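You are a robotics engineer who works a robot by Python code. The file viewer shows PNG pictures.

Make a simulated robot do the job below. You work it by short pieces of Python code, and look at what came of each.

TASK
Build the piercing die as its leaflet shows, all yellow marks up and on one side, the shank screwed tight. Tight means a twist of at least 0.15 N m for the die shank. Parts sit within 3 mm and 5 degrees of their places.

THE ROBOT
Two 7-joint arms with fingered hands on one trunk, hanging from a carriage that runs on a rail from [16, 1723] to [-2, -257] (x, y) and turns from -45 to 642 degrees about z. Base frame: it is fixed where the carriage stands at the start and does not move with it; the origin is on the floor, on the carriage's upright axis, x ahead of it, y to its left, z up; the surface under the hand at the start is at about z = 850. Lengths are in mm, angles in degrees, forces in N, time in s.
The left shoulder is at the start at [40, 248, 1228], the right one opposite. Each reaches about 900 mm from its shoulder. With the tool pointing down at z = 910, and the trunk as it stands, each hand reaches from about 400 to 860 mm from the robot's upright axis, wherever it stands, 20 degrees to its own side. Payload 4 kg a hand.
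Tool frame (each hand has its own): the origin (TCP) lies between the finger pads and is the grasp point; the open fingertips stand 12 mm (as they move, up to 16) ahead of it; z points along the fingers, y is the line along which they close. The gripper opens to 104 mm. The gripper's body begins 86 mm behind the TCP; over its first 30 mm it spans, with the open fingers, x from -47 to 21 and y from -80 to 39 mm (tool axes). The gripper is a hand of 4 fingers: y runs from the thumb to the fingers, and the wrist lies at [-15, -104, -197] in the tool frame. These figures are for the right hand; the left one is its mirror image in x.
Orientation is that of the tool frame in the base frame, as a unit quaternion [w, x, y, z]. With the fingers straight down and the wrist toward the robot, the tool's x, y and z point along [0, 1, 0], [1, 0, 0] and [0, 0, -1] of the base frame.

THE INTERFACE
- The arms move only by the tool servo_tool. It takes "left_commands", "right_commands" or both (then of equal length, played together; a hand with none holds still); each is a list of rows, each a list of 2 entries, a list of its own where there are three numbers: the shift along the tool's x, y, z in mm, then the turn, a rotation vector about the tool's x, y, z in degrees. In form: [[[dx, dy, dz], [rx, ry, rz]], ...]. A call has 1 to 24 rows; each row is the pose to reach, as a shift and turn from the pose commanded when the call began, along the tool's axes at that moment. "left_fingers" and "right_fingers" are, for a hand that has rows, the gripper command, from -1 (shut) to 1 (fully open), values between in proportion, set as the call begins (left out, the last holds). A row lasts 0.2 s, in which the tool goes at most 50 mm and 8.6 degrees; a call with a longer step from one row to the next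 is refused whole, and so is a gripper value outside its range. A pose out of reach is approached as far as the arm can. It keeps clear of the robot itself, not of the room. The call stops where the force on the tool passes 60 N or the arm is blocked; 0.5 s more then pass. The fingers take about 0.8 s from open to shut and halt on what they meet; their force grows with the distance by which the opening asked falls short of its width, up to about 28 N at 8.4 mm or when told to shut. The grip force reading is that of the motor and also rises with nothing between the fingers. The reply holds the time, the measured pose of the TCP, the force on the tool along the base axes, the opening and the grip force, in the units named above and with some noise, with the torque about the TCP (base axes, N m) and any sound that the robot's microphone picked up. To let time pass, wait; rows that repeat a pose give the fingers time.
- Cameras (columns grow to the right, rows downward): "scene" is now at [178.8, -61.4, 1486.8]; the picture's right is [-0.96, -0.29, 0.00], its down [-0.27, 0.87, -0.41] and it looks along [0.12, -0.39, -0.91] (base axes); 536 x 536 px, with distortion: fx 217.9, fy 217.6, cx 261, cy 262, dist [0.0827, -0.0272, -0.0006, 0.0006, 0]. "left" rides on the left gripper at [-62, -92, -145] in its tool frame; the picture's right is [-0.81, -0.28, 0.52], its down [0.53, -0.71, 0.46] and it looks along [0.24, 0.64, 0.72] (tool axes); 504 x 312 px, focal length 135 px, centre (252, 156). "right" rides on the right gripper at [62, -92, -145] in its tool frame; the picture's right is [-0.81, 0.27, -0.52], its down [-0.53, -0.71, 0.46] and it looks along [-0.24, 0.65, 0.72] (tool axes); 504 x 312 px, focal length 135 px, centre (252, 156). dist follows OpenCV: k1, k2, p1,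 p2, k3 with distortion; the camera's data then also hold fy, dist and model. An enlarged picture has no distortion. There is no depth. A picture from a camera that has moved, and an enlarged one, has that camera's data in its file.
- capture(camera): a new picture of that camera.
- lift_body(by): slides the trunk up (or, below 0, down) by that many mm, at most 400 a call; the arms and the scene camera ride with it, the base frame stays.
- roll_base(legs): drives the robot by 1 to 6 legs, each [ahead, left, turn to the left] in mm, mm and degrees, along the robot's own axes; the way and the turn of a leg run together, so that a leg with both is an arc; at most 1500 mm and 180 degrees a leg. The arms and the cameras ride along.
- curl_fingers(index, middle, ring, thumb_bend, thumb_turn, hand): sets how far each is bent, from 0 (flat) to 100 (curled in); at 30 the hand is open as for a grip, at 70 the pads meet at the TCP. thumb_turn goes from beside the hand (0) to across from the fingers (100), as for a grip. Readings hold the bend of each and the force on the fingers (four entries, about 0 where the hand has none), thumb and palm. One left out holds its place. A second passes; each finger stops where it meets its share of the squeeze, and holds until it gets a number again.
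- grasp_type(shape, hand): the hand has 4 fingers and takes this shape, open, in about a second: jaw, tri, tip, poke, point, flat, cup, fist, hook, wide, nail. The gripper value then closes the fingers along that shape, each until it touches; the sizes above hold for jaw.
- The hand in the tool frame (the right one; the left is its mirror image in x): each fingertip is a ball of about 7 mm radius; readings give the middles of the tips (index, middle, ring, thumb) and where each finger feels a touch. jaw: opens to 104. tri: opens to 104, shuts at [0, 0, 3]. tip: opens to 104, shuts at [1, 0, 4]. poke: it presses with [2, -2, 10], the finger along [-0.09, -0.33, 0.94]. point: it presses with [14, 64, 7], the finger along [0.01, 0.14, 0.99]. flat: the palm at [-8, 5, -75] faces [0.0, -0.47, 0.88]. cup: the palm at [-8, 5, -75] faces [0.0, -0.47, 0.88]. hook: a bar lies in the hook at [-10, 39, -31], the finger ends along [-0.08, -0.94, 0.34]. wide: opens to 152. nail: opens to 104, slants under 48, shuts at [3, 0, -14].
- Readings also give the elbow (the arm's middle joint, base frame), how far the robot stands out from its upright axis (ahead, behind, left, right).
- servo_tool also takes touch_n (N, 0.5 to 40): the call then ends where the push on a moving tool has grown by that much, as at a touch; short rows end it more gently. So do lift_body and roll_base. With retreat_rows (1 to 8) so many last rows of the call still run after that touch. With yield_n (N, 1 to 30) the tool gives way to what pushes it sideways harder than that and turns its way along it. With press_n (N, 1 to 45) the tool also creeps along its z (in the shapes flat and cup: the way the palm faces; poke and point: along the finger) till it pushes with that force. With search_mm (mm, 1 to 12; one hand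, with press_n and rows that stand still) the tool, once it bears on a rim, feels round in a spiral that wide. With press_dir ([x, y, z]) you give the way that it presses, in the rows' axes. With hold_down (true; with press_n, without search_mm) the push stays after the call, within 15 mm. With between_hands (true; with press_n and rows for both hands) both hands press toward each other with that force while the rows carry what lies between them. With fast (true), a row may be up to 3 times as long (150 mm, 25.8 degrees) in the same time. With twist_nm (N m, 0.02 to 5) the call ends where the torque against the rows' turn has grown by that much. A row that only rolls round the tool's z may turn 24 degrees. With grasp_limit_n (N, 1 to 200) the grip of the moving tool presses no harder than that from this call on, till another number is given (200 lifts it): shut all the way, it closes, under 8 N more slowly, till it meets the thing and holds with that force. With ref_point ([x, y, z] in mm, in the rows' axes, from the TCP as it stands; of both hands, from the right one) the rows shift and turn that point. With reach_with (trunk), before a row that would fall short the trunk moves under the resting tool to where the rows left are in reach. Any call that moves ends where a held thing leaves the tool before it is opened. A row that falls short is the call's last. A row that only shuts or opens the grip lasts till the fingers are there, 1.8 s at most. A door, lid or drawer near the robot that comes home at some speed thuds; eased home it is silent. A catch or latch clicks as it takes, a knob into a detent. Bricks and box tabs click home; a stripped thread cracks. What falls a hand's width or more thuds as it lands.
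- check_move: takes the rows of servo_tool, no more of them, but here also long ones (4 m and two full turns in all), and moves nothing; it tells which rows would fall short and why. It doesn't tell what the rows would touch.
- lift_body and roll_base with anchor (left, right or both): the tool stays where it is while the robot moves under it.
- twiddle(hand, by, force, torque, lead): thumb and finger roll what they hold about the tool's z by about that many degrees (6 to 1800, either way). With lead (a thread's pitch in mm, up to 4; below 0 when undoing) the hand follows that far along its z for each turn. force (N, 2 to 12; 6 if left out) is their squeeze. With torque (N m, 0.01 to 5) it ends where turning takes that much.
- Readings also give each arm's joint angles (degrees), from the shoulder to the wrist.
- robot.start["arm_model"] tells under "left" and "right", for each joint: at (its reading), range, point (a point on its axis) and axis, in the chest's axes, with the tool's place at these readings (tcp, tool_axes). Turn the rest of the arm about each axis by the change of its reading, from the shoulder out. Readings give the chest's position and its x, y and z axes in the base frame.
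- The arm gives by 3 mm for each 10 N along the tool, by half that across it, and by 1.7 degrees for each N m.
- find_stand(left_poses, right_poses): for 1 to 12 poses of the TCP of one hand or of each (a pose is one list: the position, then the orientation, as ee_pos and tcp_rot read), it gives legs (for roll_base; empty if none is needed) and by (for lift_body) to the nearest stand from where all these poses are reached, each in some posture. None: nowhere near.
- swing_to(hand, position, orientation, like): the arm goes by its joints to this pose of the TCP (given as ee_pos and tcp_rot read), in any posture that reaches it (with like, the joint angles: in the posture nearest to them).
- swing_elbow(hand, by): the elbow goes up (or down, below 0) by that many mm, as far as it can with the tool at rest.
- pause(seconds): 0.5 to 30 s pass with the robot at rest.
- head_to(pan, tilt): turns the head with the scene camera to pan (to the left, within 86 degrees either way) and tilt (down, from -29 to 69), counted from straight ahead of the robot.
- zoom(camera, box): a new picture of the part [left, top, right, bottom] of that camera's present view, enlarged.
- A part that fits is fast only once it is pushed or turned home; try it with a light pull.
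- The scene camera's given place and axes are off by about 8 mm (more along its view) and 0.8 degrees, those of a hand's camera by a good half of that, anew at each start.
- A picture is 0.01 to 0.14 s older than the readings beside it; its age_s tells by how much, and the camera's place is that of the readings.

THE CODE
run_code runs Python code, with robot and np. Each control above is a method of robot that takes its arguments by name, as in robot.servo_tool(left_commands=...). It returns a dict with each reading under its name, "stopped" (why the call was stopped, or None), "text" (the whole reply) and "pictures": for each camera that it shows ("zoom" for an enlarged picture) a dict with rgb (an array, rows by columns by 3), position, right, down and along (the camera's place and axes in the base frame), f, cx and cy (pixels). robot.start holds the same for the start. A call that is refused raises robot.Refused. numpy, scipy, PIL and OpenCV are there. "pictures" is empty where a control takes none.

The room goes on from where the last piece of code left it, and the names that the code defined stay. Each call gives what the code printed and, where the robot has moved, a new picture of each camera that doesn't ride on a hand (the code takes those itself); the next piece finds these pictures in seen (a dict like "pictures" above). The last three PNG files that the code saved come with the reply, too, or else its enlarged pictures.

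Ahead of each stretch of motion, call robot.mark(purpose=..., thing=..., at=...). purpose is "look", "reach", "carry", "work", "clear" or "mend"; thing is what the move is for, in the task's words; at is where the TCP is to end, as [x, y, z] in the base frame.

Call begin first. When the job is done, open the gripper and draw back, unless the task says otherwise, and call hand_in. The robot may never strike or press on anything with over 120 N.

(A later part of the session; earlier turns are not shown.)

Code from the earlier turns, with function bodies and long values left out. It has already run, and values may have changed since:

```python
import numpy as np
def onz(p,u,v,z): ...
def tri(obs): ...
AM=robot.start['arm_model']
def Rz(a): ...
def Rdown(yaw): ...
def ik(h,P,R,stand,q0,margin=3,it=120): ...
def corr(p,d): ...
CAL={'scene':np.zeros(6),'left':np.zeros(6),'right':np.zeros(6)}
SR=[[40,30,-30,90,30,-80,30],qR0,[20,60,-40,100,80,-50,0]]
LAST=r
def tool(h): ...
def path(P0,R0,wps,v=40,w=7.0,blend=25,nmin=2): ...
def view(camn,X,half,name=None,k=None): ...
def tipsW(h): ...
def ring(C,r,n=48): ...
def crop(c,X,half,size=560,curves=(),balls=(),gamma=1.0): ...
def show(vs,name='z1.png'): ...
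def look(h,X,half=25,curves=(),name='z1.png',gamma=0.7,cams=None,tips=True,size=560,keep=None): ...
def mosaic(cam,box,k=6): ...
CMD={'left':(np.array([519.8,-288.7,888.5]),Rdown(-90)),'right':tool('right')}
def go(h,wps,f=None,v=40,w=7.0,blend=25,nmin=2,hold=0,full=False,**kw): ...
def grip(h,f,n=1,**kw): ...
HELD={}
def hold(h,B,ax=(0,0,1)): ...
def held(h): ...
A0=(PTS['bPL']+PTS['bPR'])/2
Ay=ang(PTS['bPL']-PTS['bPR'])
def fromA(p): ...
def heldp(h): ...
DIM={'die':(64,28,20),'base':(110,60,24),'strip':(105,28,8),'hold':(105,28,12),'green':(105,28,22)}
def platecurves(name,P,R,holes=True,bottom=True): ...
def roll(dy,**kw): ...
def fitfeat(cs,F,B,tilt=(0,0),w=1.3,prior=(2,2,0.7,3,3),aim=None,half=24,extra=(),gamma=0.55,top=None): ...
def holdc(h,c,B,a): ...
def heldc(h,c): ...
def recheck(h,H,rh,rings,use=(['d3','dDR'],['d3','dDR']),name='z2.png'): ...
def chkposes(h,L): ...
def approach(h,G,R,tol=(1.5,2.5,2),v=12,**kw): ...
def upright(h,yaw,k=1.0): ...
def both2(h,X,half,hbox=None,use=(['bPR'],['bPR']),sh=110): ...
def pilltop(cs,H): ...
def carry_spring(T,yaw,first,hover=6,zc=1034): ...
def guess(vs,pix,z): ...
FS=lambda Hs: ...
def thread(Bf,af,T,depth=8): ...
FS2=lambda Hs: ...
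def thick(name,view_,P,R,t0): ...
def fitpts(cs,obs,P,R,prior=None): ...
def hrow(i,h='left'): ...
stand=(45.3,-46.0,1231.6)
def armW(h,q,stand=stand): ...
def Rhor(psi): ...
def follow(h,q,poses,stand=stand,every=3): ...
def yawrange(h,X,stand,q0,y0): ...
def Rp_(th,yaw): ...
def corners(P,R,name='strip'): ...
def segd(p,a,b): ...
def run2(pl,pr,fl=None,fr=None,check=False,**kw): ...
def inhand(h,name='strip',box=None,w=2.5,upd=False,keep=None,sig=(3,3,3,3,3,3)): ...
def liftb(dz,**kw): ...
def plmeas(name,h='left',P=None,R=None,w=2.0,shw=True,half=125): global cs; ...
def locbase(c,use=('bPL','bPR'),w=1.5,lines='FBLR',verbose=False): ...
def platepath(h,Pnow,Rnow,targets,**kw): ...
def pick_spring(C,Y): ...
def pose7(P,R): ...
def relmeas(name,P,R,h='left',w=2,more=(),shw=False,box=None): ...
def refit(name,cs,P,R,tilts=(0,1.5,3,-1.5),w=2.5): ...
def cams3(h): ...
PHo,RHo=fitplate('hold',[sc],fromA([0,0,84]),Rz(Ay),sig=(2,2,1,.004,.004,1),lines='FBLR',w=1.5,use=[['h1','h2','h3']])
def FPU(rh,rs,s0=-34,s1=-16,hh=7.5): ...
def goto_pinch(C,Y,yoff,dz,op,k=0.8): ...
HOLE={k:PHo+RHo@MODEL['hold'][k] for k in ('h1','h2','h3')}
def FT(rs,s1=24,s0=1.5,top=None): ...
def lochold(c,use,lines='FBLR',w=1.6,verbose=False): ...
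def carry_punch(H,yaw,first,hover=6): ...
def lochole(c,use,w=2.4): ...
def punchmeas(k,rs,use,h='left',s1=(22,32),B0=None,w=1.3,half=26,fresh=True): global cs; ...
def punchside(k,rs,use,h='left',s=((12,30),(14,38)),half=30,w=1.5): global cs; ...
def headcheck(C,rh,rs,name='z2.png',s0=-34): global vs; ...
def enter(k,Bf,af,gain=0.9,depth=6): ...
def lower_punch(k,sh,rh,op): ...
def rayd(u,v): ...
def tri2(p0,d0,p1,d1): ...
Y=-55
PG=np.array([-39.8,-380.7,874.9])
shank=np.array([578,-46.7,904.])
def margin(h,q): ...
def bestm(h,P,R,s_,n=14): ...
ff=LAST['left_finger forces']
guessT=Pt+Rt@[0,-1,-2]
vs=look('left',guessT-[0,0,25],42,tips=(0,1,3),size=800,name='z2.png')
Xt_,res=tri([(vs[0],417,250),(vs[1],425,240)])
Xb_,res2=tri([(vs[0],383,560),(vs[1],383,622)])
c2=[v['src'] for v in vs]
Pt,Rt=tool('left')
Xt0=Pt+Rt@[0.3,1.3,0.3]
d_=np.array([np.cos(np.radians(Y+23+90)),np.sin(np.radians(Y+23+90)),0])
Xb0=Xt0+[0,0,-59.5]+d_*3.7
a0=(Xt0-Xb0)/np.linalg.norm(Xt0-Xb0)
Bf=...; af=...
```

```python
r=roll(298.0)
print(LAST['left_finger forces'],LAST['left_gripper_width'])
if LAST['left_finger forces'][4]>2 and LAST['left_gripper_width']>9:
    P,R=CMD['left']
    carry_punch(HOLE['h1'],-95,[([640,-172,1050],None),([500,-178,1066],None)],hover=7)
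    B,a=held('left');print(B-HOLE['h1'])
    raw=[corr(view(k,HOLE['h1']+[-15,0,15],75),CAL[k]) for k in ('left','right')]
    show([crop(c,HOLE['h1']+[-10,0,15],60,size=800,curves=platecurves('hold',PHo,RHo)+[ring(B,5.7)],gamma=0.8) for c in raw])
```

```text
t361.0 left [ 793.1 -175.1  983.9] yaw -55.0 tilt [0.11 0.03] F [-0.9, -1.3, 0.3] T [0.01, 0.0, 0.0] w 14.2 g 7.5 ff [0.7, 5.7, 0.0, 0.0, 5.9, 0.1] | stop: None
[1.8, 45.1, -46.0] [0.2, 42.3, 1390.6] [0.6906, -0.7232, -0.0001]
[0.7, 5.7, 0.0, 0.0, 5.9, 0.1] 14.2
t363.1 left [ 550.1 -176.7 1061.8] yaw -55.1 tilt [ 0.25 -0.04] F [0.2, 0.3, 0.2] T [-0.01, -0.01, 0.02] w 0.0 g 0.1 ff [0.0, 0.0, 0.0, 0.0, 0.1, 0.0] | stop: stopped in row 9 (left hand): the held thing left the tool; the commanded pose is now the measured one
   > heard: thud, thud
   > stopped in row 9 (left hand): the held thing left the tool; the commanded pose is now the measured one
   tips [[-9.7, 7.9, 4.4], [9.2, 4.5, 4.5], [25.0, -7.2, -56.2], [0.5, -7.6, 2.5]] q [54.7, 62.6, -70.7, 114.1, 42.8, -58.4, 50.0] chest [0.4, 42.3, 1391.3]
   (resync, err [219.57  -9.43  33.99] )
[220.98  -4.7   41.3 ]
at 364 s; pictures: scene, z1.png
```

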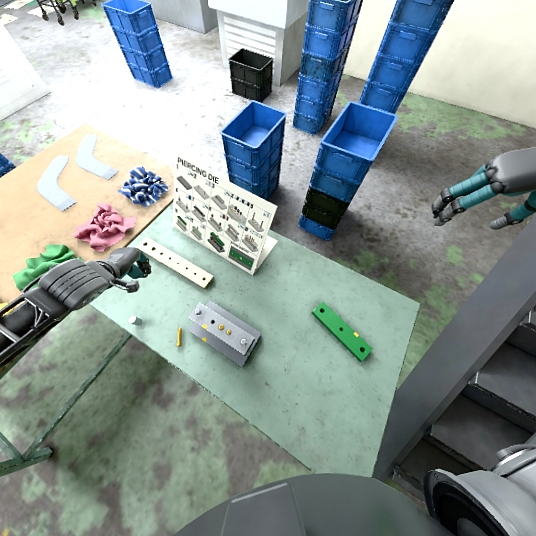

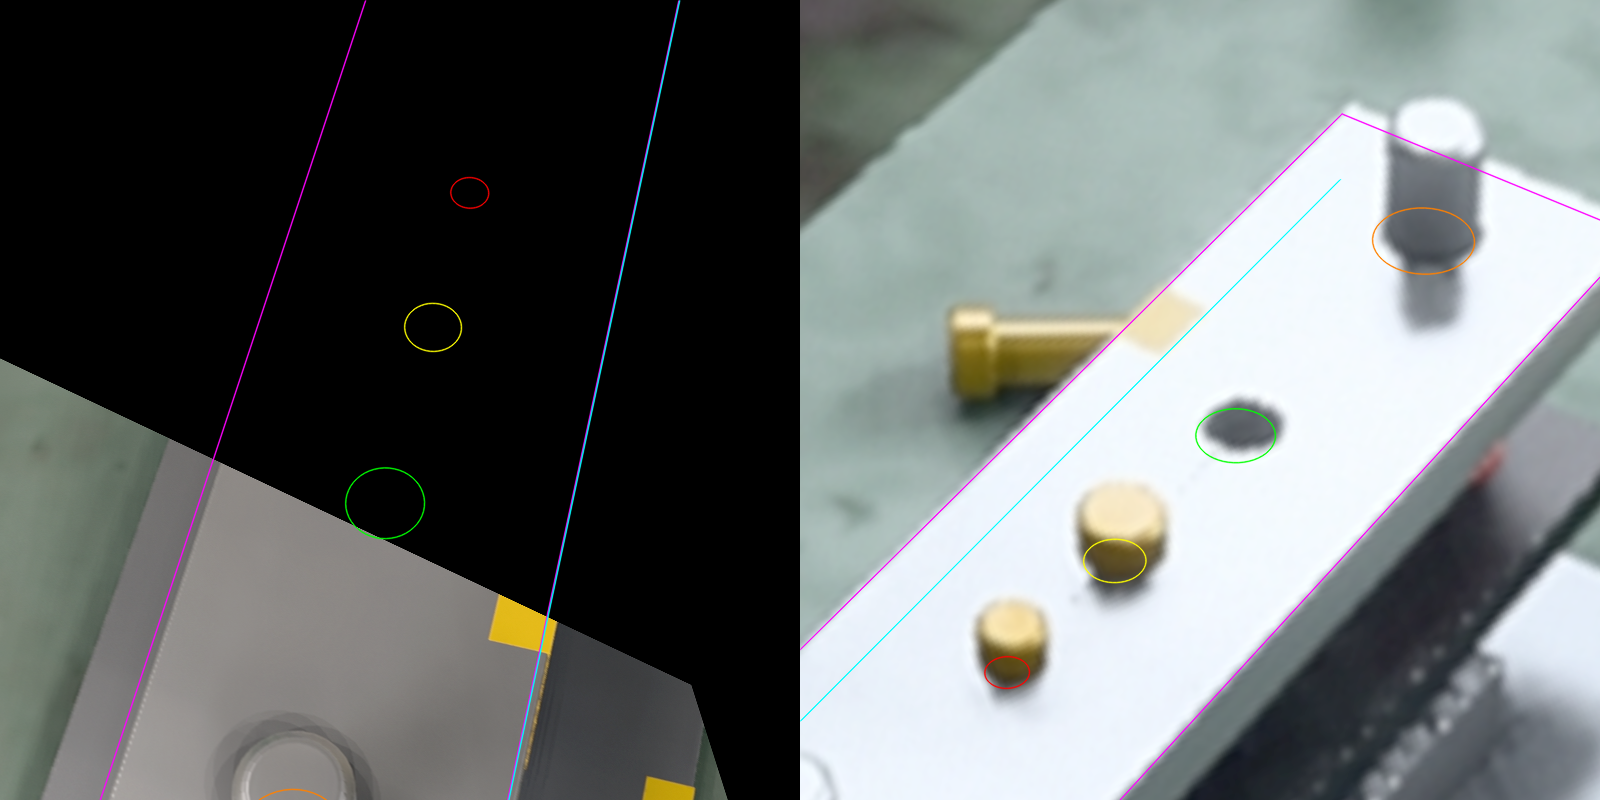

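```python
Xg=np.array([425,-75,858.])
raw=[corr(view(k,Xg,130),CAL[k]) for k in ('scene','right')]
vs=[crop(c,Xg,60,size=800,curves=platecurves('base',A0,Rz(Ay),holes=False)+[ring(shank,12)],gamma=0.8) for c in raw];show(vs)
big=corr(view('scene',np.array([450,-170,880.]),300),CAL['scene'])
show([crop(big,np.array([450,-170,880.]),280,size=1000,curves=platecurves('base',A0,Rz(Ay),holes=False)+platecurves('hold',PHo,RHo,bottom=False)+[ring(shank,12)])],'z2.png')
```

```text
at 364 s; pictures: z1.png, z2.png
```

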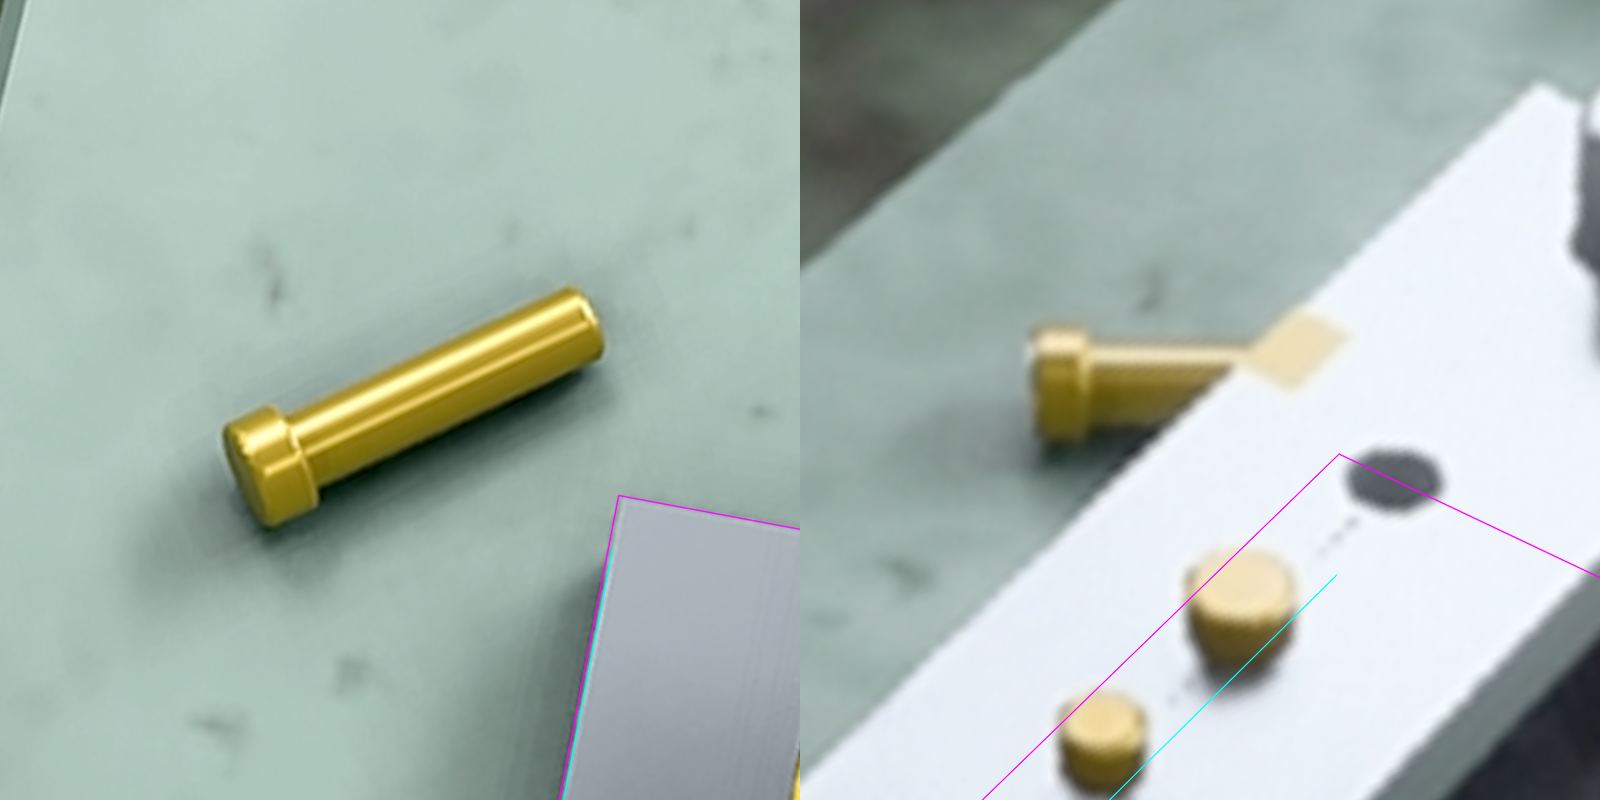

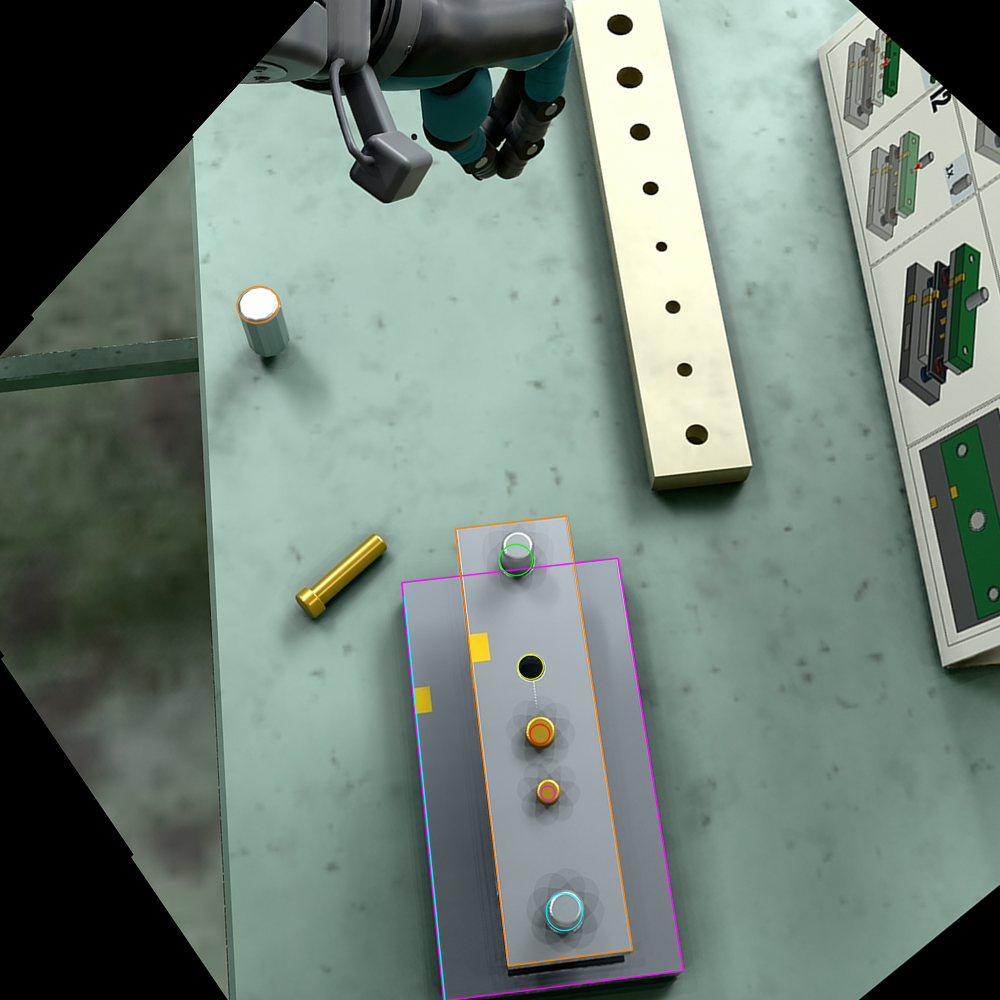

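```python
import inspect
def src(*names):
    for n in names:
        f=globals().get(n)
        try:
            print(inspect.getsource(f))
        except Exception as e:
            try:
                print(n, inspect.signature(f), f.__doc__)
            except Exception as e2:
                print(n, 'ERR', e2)
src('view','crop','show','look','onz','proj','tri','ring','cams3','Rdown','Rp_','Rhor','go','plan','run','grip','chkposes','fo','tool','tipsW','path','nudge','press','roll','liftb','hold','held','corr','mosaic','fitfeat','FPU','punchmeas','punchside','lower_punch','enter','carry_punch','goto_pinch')
print(CMD)
print({k:v for k,v in LAST.items() if k not in('pictures',)}['text'])
```

```text
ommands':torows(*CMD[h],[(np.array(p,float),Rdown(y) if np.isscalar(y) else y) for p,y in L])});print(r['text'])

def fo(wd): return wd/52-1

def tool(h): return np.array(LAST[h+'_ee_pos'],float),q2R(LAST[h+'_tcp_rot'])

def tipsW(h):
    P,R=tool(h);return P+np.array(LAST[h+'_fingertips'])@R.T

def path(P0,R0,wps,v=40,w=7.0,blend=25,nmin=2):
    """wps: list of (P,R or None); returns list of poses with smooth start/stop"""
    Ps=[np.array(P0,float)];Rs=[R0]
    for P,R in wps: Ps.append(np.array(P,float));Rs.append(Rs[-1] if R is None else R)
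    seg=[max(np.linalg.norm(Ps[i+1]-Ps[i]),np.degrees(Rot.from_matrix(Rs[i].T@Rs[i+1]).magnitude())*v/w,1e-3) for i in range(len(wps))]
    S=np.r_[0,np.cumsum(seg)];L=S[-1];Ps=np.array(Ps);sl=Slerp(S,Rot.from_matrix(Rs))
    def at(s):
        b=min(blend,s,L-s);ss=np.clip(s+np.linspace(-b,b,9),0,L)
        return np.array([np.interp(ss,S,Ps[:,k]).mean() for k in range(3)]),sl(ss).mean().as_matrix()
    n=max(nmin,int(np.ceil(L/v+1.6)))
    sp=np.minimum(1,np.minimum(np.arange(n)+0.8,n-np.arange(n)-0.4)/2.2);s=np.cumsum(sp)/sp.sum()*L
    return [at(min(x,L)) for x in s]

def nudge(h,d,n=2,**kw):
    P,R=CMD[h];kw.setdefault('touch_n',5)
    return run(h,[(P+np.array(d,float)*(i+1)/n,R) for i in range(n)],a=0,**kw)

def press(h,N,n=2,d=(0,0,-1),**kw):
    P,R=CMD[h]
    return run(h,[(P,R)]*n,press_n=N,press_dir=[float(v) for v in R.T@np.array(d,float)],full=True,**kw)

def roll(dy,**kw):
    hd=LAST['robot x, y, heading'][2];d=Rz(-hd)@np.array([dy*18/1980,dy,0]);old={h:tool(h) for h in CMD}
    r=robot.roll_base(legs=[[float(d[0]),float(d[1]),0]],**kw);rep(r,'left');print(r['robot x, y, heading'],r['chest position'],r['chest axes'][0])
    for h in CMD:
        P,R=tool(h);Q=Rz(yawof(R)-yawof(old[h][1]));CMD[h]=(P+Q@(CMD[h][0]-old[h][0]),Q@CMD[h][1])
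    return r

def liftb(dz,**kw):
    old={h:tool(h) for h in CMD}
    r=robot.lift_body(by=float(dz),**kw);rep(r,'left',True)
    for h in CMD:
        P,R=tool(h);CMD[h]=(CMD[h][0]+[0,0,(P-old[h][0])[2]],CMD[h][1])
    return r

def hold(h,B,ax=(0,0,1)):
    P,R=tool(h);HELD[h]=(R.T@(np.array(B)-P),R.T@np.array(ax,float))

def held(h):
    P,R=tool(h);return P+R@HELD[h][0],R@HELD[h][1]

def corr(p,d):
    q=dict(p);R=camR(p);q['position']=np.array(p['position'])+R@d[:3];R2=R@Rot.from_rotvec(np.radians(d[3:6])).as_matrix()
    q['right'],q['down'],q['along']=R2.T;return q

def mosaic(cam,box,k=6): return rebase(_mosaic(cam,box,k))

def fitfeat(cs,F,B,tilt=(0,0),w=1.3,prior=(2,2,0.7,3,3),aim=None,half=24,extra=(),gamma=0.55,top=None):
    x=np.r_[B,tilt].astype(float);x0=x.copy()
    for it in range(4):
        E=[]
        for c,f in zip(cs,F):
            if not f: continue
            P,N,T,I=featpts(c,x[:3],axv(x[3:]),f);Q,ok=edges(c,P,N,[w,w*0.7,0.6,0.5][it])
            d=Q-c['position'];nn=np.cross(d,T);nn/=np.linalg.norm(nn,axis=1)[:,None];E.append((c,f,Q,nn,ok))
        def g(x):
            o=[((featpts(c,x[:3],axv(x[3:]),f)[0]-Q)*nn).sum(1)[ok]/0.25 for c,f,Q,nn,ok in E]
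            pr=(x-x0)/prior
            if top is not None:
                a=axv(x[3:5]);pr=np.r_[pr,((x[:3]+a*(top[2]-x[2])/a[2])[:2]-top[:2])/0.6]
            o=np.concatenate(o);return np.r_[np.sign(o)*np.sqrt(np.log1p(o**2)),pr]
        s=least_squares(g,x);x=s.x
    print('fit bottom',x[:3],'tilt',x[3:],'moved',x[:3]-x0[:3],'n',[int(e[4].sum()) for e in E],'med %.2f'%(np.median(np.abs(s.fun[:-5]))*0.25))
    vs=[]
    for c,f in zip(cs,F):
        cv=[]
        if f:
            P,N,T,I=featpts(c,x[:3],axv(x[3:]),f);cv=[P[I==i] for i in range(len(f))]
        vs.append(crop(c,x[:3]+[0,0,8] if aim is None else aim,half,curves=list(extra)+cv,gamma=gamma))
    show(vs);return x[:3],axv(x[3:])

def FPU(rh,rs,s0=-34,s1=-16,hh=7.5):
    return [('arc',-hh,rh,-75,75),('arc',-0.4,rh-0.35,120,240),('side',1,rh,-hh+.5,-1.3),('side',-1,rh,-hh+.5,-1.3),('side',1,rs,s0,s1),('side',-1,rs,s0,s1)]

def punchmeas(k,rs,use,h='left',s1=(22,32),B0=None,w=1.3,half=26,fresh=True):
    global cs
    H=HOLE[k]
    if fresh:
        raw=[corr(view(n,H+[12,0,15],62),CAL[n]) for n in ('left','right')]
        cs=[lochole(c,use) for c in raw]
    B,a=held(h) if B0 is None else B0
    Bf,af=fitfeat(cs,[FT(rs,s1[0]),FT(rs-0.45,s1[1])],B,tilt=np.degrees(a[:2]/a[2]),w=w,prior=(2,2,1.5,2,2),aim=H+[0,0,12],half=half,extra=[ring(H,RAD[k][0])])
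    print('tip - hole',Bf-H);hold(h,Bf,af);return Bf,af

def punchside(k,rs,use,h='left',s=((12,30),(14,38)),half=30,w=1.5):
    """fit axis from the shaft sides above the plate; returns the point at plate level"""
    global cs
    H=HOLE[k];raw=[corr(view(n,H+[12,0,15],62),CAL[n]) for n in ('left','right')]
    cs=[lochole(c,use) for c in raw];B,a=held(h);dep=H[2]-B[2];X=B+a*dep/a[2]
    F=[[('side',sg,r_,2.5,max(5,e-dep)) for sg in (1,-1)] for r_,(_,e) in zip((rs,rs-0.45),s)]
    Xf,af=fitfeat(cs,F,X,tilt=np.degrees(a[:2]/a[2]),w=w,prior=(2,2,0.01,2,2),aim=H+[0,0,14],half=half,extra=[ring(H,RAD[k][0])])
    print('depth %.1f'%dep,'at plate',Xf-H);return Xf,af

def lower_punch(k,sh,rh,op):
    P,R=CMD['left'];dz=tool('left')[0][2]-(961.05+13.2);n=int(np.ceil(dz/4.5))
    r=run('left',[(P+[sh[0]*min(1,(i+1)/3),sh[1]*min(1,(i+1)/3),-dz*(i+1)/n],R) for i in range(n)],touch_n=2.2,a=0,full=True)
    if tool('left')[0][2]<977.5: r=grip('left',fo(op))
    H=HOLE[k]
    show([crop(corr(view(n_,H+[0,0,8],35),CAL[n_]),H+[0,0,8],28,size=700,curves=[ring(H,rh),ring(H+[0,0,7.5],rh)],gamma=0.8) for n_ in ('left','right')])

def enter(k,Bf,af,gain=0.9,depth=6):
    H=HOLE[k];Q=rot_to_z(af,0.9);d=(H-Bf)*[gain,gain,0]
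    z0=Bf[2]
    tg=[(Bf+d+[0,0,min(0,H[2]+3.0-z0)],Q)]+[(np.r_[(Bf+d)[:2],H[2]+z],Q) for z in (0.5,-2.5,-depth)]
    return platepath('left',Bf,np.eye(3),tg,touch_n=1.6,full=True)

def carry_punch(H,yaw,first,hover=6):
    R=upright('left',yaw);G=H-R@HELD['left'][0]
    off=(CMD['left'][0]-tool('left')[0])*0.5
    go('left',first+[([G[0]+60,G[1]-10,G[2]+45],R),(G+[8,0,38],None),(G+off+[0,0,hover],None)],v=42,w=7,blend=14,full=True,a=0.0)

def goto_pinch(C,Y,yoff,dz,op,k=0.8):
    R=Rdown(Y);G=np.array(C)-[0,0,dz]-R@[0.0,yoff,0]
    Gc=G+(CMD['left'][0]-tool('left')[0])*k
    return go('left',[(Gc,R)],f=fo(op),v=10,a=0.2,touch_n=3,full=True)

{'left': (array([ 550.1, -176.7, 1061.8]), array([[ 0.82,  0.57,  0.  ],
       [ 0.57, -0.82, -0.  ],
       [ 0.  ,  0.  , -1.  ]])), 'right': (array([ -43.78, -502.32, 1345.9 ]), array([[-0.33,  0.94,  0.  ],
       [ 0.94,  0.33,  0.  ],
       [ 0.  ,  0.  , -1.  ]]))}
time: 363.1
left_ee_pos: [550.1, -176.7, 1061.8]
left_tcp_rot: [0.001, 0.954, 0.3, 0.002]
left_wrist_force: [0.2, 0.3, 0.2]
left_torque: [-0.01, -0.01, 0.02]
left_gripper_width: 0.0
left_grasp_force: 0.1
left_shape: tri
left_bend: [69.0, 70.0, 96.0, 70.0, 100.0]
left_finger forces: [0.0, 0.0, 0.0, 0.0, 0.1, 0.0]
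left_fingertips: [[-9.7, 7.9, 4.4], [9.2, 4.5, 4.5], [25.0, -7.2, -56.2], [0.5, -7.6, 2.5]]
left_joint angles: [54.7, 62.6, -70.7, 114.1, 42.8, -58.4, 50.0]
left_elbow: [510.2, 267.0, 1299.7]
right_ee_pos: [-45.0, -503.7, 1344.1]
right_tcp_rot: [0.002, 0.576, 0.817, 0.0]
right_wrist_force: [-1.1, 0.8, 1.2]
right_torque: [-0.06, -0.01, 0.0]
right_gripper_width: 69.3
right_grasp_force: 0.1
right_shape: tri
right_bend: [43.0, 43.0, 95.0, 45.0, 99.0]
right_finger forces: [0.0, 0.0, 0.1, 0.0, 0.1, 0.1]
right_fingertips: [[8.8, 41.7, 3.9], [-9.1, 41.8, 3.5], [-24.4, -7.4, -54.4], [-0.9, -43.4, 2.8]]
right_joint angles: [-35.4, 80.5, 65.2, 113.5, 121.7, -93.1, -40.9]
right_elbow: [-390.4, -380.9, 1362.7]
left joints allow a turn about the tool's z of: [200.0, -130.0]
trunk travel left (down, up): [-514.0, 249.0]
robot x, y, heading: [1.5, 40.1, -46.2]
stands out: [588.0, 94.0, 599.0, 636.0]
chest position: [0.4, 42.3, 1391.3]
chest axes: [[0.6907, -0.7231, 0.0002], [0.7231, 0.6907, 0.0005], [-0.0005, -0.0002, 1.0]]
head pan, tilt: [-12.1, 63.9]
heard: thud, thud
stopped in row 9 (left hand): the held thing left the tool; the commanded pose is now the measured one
at 364 s; pictures: none, as the robot has not moved
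```

```python
Xg=np.array([425,-75,858.])
cS=corr(view('scene',Xg,70),CAL['scene']); 
cL=corr(view('left',Xg,70),CAL['left'])
vs=[crop(cS,Xg,60,size=800),crop(cL,Xg,60,size=800)]
show(vs)
c=robot.capture(camera='scene')['pictures']['scene']
from PIL import Image
Image.fromarray(c['rgb']).resize((1072,1072),Image.LANCZOS).save('sc.png')
```

```text
at 364 s; pictures: z1.png, sc.png
```

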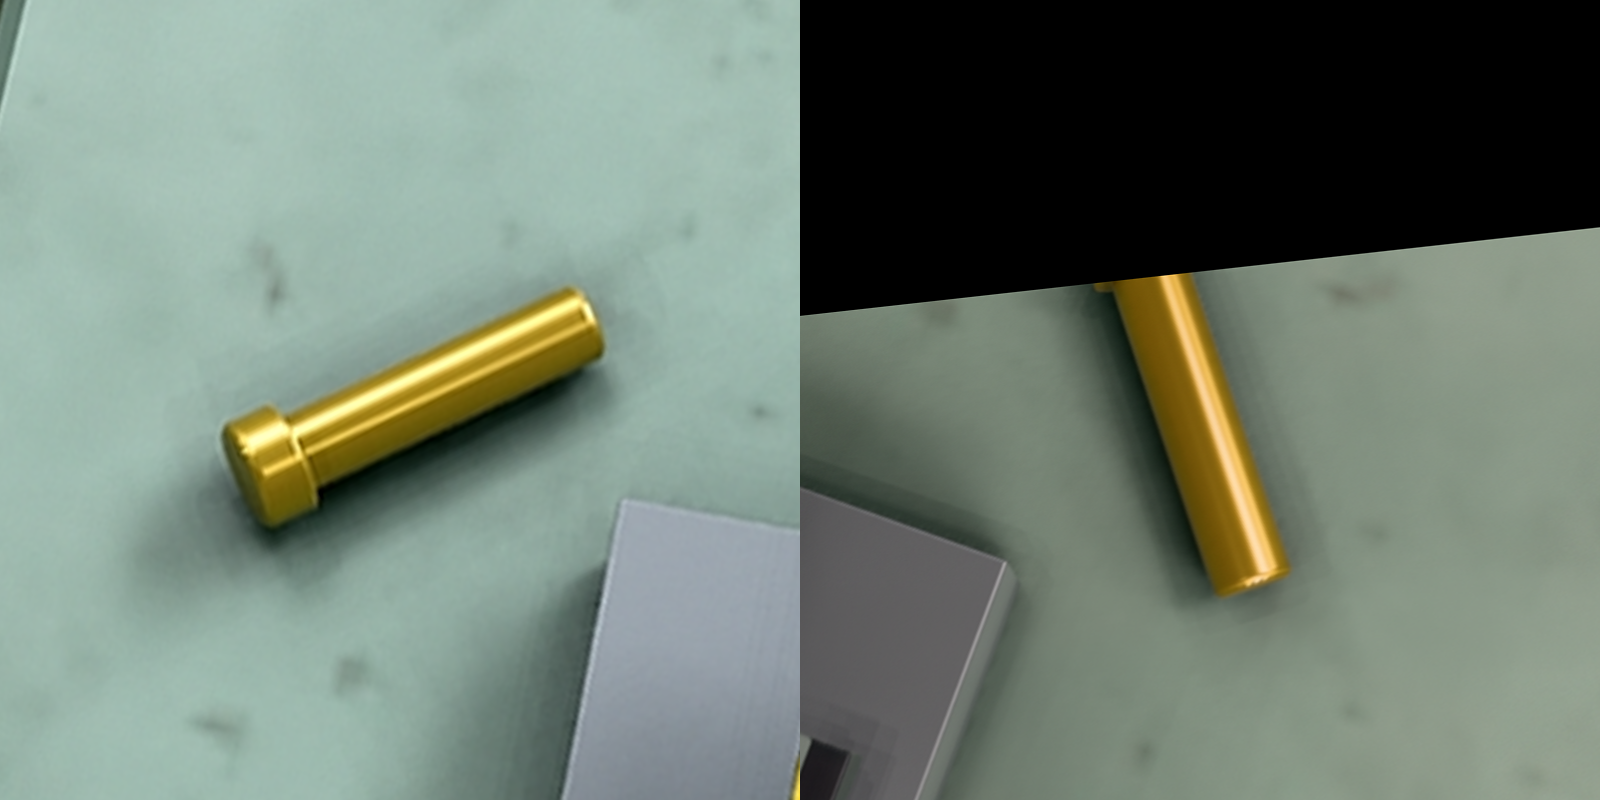

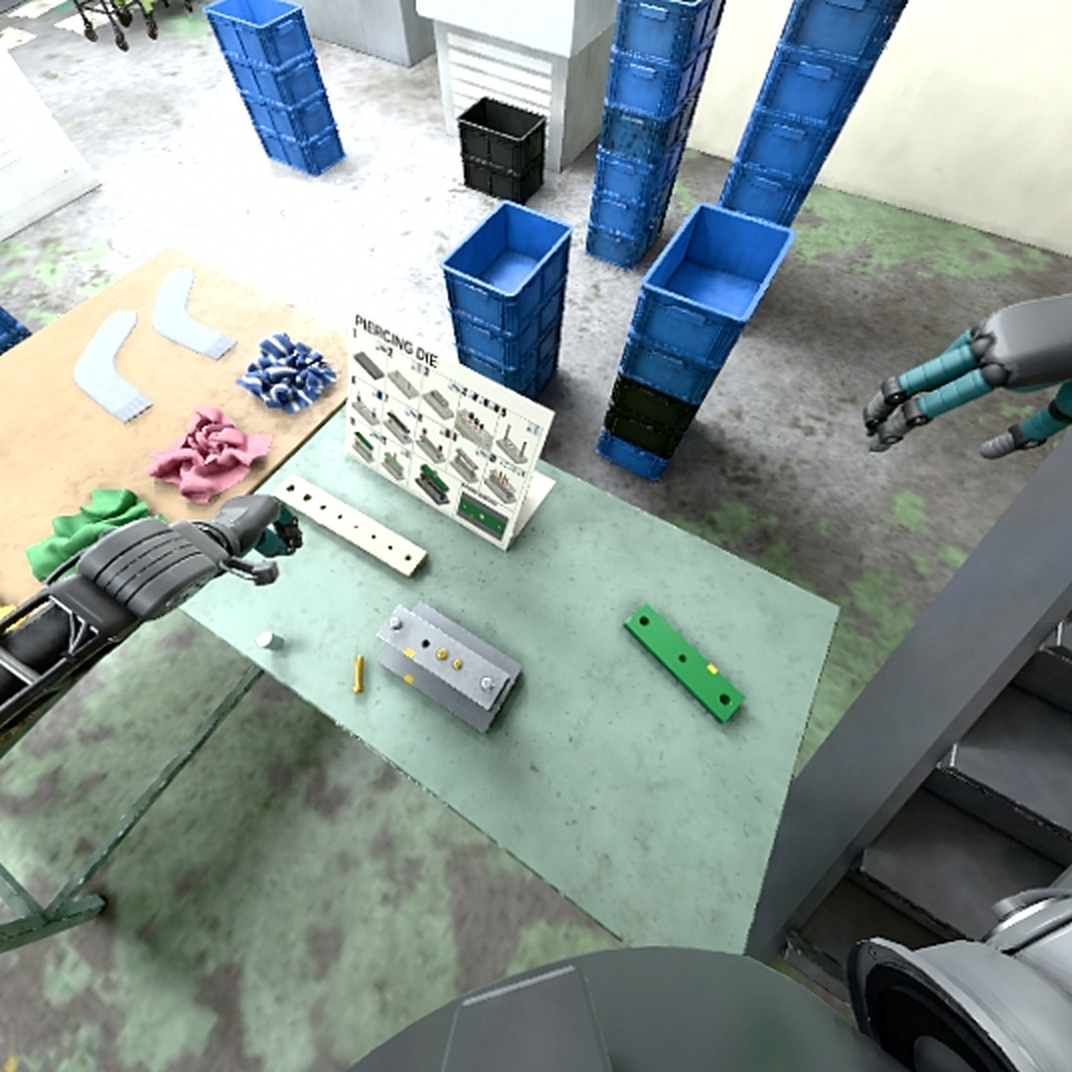

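```python
Ht=onz(vs[0],244,474,860.2);Tp=onz(vs[0],587,321,857.5)
print('scene head top',Ht,'tip',Tp,'len',np.linalg.norm(Tp-Ht),'heading',np.degrees(np.arctan2(*(Tp-Ht)[[1,0]])))
TpL=onz(vs[1],1253-800,583,857.5);ML=onz(vs[1],1154-800,282,859.5)
print('left tip',TpL,ML,np.degrees(np.arctan2(*(TpL-ML)[[1,0]])))
print('corner scene',onz(vs[0],623,500,877.1),'left',onz(vs[1],1004-800,562,877.1))
print(tri([(vs[0],587,321),(vs[1],453,583)]),tri([(vs[0],623,500),(vs[1],204,562)]))
print(fromA([110,58,0]),DIM if 'DIM' in globals() else None)
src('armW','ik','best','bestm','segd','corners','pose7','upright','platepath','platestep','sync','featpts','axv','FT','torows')
```

```text
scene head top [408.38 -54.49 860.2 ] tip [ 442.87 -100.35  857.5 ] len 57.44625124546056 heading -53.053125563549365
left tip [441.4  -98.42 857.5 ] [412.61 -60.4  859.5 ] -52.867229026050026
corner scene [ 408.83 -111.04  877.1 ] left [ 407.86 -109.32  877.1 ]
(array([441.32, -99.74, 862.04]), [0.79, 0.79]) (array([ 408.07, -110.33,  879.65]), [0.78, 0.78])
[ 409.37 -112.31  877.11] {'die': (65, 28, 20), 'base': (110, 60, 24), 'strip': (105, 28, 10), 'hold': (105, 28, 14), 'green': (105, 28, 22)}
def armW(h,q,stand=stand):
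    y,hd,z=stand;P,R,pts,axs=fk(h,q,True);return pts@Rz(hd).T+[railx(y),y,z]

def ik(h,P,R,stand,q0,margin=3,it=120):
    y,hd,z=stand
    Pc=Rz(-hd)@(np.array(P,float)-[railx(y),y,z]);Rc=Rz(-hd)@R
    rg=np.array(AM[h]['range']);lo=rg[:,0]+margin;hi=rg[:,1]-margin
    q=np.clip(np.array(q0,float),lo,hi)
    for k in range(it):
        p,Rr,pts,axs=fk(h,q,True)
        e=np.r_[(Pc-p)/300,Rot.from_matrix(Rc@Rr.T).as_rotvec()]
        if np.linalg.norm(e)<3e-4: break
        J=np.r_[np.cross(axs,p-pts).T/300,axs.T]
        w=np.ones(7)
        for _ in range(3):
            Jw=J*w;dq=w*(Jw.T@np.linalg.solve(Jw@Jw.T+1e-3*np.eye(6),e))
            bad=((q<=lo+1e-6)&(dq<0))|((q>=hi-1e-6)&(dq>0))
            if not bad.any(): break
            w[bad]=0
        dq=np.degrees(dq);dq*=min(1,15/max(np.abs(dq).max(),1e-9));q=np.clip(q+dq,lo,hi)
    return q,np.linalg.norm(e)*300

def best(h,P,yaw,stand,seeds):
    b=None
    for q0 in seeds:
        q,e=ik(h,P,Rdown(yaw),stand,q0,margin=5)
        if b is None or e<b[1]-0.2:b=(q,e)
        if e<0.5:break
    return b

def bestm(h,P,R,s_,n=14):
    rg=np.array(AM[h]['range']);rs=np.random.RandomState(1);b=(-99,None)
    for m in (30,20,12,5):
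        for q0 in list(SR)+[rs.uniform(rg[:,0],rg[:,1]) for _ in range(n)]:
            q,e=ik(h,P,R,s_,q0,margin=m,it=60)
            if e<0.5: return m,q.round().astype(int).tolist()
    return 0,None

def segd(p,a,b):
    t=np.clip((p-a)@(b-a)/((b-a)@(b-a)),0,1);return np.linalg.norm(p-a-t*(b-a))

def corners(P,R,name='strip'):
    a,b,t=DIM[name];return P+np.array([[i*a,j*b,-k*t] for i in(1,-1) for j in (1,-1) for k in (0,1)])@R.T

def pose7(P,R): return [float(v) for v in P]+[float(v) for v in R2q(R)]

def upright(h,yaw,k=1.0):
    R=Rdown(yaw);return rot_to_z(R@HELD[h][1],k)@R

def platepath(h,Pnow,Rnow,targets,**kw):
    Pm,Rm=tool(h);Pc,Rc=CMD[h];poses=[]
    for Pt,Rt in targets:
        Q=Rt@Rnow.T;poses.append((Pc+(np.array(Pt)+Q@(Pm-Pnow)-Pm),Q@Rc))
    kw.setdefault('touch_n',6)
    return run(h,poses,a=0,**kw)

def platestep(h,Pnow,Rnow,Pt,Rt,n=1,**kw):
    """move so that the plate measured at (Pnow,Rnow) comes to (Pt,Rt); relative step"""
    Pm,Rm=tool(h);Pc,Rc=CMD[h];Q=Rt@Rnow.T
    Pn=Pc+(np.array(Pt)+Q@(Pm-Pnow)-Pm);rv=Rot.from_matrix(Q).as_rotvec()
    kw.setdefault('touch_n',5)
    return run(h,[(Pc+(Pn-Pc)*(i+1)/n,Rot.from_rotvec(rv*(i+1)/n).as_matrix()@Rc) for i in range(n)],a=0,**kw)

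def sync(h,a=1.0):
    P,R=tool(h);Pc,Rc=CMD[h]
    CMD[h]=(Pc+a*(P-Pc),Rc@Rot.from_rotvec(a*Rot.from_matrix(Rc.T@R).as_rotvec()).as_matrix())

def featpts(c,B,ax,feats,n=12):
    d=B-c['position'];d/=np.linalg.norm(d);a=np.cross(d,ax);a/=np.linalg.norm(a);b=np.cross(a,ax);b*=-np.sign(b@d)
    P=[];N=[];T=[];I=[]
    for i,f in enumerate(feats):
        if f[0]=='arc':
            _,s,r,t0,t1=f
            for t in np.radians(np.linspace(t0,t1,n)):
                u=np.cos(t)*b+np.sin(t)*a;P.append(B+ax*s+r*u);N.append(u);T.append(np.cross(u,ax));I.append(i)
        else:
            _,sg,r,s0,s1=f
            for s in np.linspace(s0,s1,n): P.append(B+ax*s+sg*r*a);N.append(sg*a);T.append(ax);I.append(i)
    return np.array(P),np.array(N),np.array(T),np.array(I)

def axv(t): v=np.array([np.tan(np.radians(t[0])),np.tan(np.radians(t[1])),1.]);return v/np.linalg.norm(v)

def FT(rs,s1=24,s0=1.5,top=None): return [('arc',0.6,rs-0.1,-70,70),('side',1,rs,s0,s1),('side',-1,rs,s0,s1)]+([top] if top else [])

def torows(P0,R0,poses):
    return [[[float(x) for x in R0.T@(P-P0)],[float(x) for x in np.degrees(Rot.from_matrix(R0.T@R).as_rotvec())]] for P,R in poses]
at 364 s; pictures: none, as the robot has not moved
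```

```python
PH=np.array([407.8,-53.8,860.4]);PT=np.array([442.2,-99.4,857.6]);ua=(PT-PH)/np.linalg.norm(PT-PH)
print(ua,np.linalg.norm(PT-PH),stand if 'stand' in globals() else None,AM['left']['range'])
Gp=PH+ua*15.7+[0,0,4]
q0=np.array(LAST['left_joint angles'])
print(armW('left',q0,(42,-46.2,1391)).round())
H1=HOLE['h1']
def margins(h,q):
    rg=np.array(AM[h]['range']);return np.minimum(q-rg[:,0],rg[:,1]-q)
def follow(h,poses,s_,q,margin=8):
    out=[]
    for P,R in poses:
        for m in (25,15,margin):
            q2,e=ik(h,P,R,s_,q,margin=m,it=60)
            if e<0.5: break
        q=q2;out.append((q.copy(),e,m))
    return out
for s_ in [(42,-46.2,1391),(42,-46.2,1250),(150,-46.2,1391),(230,-46.2,1391),(230,-46.2,1300),(230,-46.2,1200),(320,-46.2,1391),(320,-46.2,1250)]:
    o1=follow('left',path(*CMD['left'],[(Gp+[0,0,100],Rdown(-143)),(Gp,None)],v=40,w=10),s_,q0)
    line='%s pick e%.1f m%d |'%(s_,o1[-1][1],o1[-1][2])
    for psi in (-120,-105,-90,-75,-60):
        w=[(Gp+[0,0,120],Rdown(-130)),(Gp+[0,-20,190],Rp_(20,-70)),(H1+[20,20,110],Rp_(60,psi+90-25)),(H1+[0,0,70],Rhor(psi)),(H1+[0,0,25],None)]
        o=follow('left',path(Gp,Rdown(-143),w,v=40,w=10),s_,o1[-1][0])
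        line+=' psi%d e%.0f/%.0f m%d'%(psi,max(x[1] for x in o),o[-1][1],min(x[2] for x in o))
    print(line)
```

```text
[ 0.6  -0.8  -0.05] 57.1888100942833 (45.3, -46.0, 1231.6) [[-66.0, 170.0], [-23.0, 147.0], [-147.0, 147.0], [2.0, 144.0], [-164.0, 164.0], [-115.0, 115.0], [-172.0, 172.0]]
[[ 156.  135. 1391.]
 [ 208.  185. 1391.]
 [ 295.  218. 1365.]
 [ 509.  268. 1298.]
 [ 526.  154. 1278.]
 [ 502.  -83. 1257.]
 [ 521. -110. 1214.]]
(42, -46.2, 1391) pick e0.0 m25 | psi-120 e0/0 m8 psi-105 e0/0 m8 psi-90 e14/0 m8 psi-75 e214/214 m8 psi-60 e264/264 m8
(42, -46.2, 1250) pick e0.0 m25 | psi-120 e25/0 m8 psi-105 e63/0 m8 psi-90 e97/0 m8 psi-75 e121/52 m8 psi-60 e133/54 m8
(150, -46.2, 1391) pick e0.0 m25 | psi-120 e0/0 m15 psi-105 e0/0 m15 psi-90 e115/0 m8 psi-75 e206/206 m8 psi-60 e248/248 m8
(230, -46.2, 1391) pick e0.0 m25 | psi-120 e0/0 m25 psi-105 e0/0 m25 psi-90 e128/128 m8 psi-75 e211/211 m8 psi-60 e239/239 m8
(230, -46.2, 1300) pick e0.0 m25 | psi-120 e0/0 m25 psi-105 e0/0 m15 psi-90 e30/30 m8 psi-75 e87/87 m8 psi-60 e122/122 m8
(230, -46.2, 1200) pick e0.0 m25 | psi-120 e0/0 m15 psi-105 e0/0 m15 psi-90 e0/0 m8 psi-75 e0/0 m8 psi-60 e0/0 m8
(320, -46.2, 1391) pick e0.0 m25 | psi-120 e0/0 m25 psi-105 e0/0 m8 psi-90 e172/172 m8 psi-75 e75/75 m8 psi-60 e98/98 m8
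(320, -46.2, 1250) pick e0.0 m25 | psi-120 e0/0 m25 psi-105 e0/0 m15 psi-90 e0/0 m8 psi-75 e11/11 m8 psi-60 e32/32 m8
at 364 s; pictures: none, as the robot has not moved
```

```python
def Rhu(psi):
    z=np.array([np.cos(np.radians(psi)),np.sin(np.radians(psi)),0]);x=np.array([0,0,1.]);return np.c_[x,np.cross(z,x),z]
for s_ in [(42,-46.2,1391),(42,-46.2,1280),(230,-46.2,1391),(230,-46.2,1280)]:
    o1=follow('left',path(*CMD['left'],[(Gp+[0,0,140],Rdown(37)),(Gp,None)],v=40,w=10),s_,q0)
    print(s_,'pick',o1[-1][0].round(),o1[-1][1:])
    for psi in (-120,-105,-90,-75,-60,-45):
        w=[(Gp+[0,0,150],Rdown(25)),(Gp+[0,-20,200],Rp_(-10,-70)),(H1+[30,20,130],Rp_(-50,psi-90+35)),(H1+[0,0,80],Rhu(psi)),(H1+[0,0,25],None)]
        o=follow('left',path(Gp,Rdown(37),w,v=40,w=10),s_,o1[-1][0])
        print('    psi%d e%.0f/%.0f m%d'%(psi,max(x[1] for x in o),o[-1][1],min(x[2] for x in o)),o[-1][0].round())
P,R=tool('left')
c=corr(mosaic('left',[120,60,460,312],k=3),CAL['left'])
cv=[P+np.c_[np.linspace(-42,42,9),np.zeros(9),4+np.zeros(9)]@R.T]
show([crop(c,P,90,size=900,curves=cv,balls=tipsW('left'))])
```

```text
(42, -46.2, 1391) pick [  55.   38. -105.  105.   40. -101.  164.] (np.float64(0.000364651724566299), 8)
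    psi-120 e83/83 m8 [  -1.   10.   -1.   97.   98. -107. -164.]
    psi-105 e47/0 m8 [  57.   54. -113.   92.   10.   58.  -58.]
    psi-90 e52/0 m8 [  61.   55. -124.  101. -144.  -49.  100.]
    psi-75 e59/0 m8 [  56.   57. -122.  108. -122.  -46.   76.]
    psi-60 e61/0 m8 [  51.   54. -122.  113.  -98.  -53.   53.]
    psi-45 e51/0 m8 [  47.   47. -122.  114.  -81.  -67.   37.]
(42, -46.2, 1280) pick [  69.   45. -106.  120.   52. -107.  164.] (np.float64(10.849596119468144), 8)
    psi-120 e74/17 m8 [   1.   12.   -0.  103.  106. -107. -164.]
    psi-105 e146/146 m8 [  46.   68.  -68.  118.  156.  -48. -164.]
    psi-90 e144/144 m8 [  64.   74.  -89.  130.  156.  -23. -164.]
    psi-75 e99/0 m8 [  76.   67. -132.  128. -115.  -38.   74.]
    psi-60 e114/0 m8 [  77.   60. -139.  133.  -84.  -52.   45.]
    psi-45 e95/0 m8 [  74.   49. -139.  135.  -67.  -74.   30.]
(230, -46.2, 1391) pick [  66.    6. -111.   65.   59.  -92.  155.] (np.float64(0.0013439248913019346), 15)
    psi-120 e212/212 m8 [   8.   -6.    1.   66.   82. -106. -164.]
    psi-105 e0/0 m15 [ 50.  27. -90.  63.  -5.  58. -38.]
    psi-90 e0/0 m15 [ 20.  24. -48.  77. -45.  46. -19.]
    psi-75 e0/0 m15 [  63.   30. -119.   86. -106.  -42.   81.]
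    psi-60 e0/0 m15 [  62.   26. -122.   91.  -76.  -50.   55.]
    psi-45 e0/0 m15 [  60.   20. -122.   92.  -58.  -64.   41.]
(230, -46.2, 1280) pick [  91.    6. -127.   82.   83.  -89.  162.] (np.float64(0.0005683232603669801), 8)
    psi-120 e80/80 m8 [  19.   -6.   -2.   74.   87. -106. -164.]
    psi-105 e65/65 m8 [  12.    6.  -15.   86.   97.  -81. -164.]
    psi-90 e0/0 m8 [ 31.  36. -58.  96. -38.  33.  -8.]
    psi-75 e0/0 m8 [  76.   37. -119.  105.  -92.  -34.   72.]
    psi-60 e0/0 m8 [  76.   33. -122.  110.  -62.  -48.   44.]
    psi-45 e0/0 m8 [  75.   25. -122.  111.  -44.  -66.   32.]
at 364 s; pictures: z1.png
```

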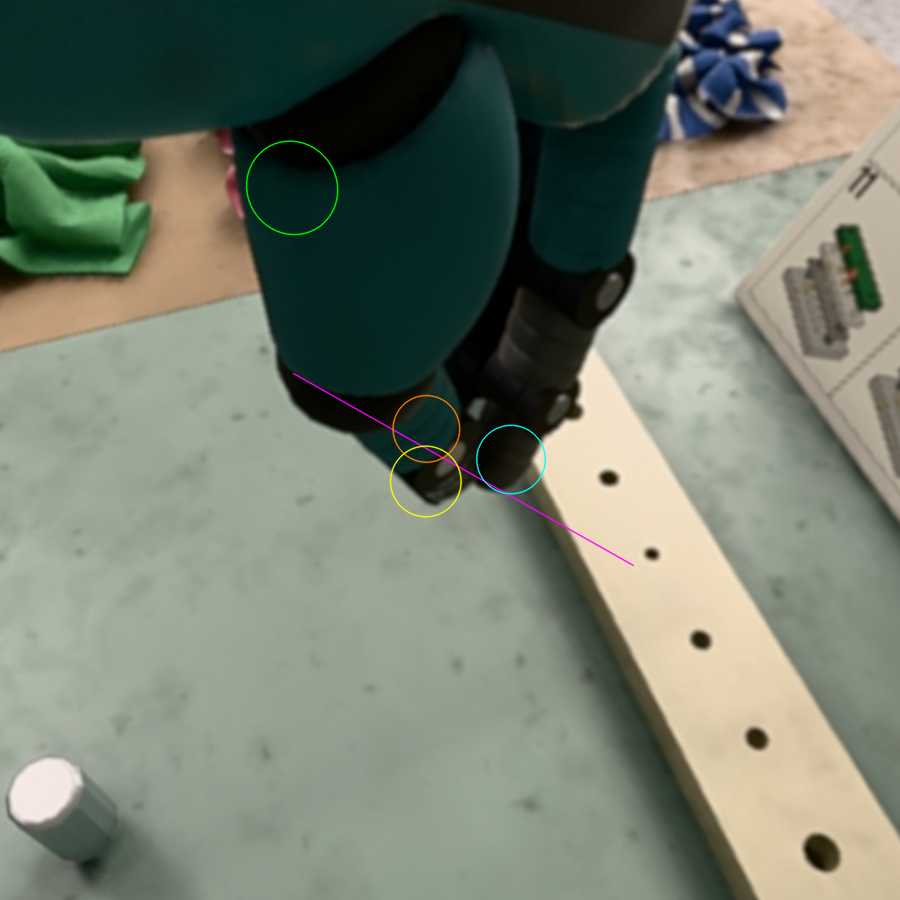

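```python
PL,RL=tool('left');PR,RR=tool('right')
def grid(P,R,x):
    cv=[]
    for z in (0,-20,-40,-60): cv.append(P+np.array([[x,-20,z],[x,0,z],[x,40,z]])@R.T)
    cv.append(P+np.array([[x,0,10],[x,0,-80]])@R.T)
    return cv
c1=corr(view('scene',PR+[0,0,40],80),CAL['scene'])
c2=corr(view('right',PL+[0,0,60],130),CAL['right'])
c3=corr(view('scene',PL+[0,0,70],130),CAL['scene'])
camL=PL+RL@[-62,-92,-145]
show([crop(c1,PR+[0,0,40],70,size=640,curves=grid(PR,RR,-25),balls=tipsW('right')[[2]]),crop(c2,PL+[0,0,70],120,size=640,curves=grid(PL,RL,25),balls=[camL],gamma=0.7),crop(c3,PL+[0,0,70],120,size=640,curves=grid(PL,RL,25),balls=[camL],gamma=0.7)])
```

```text
at 364 s; pictures: z1.png
```

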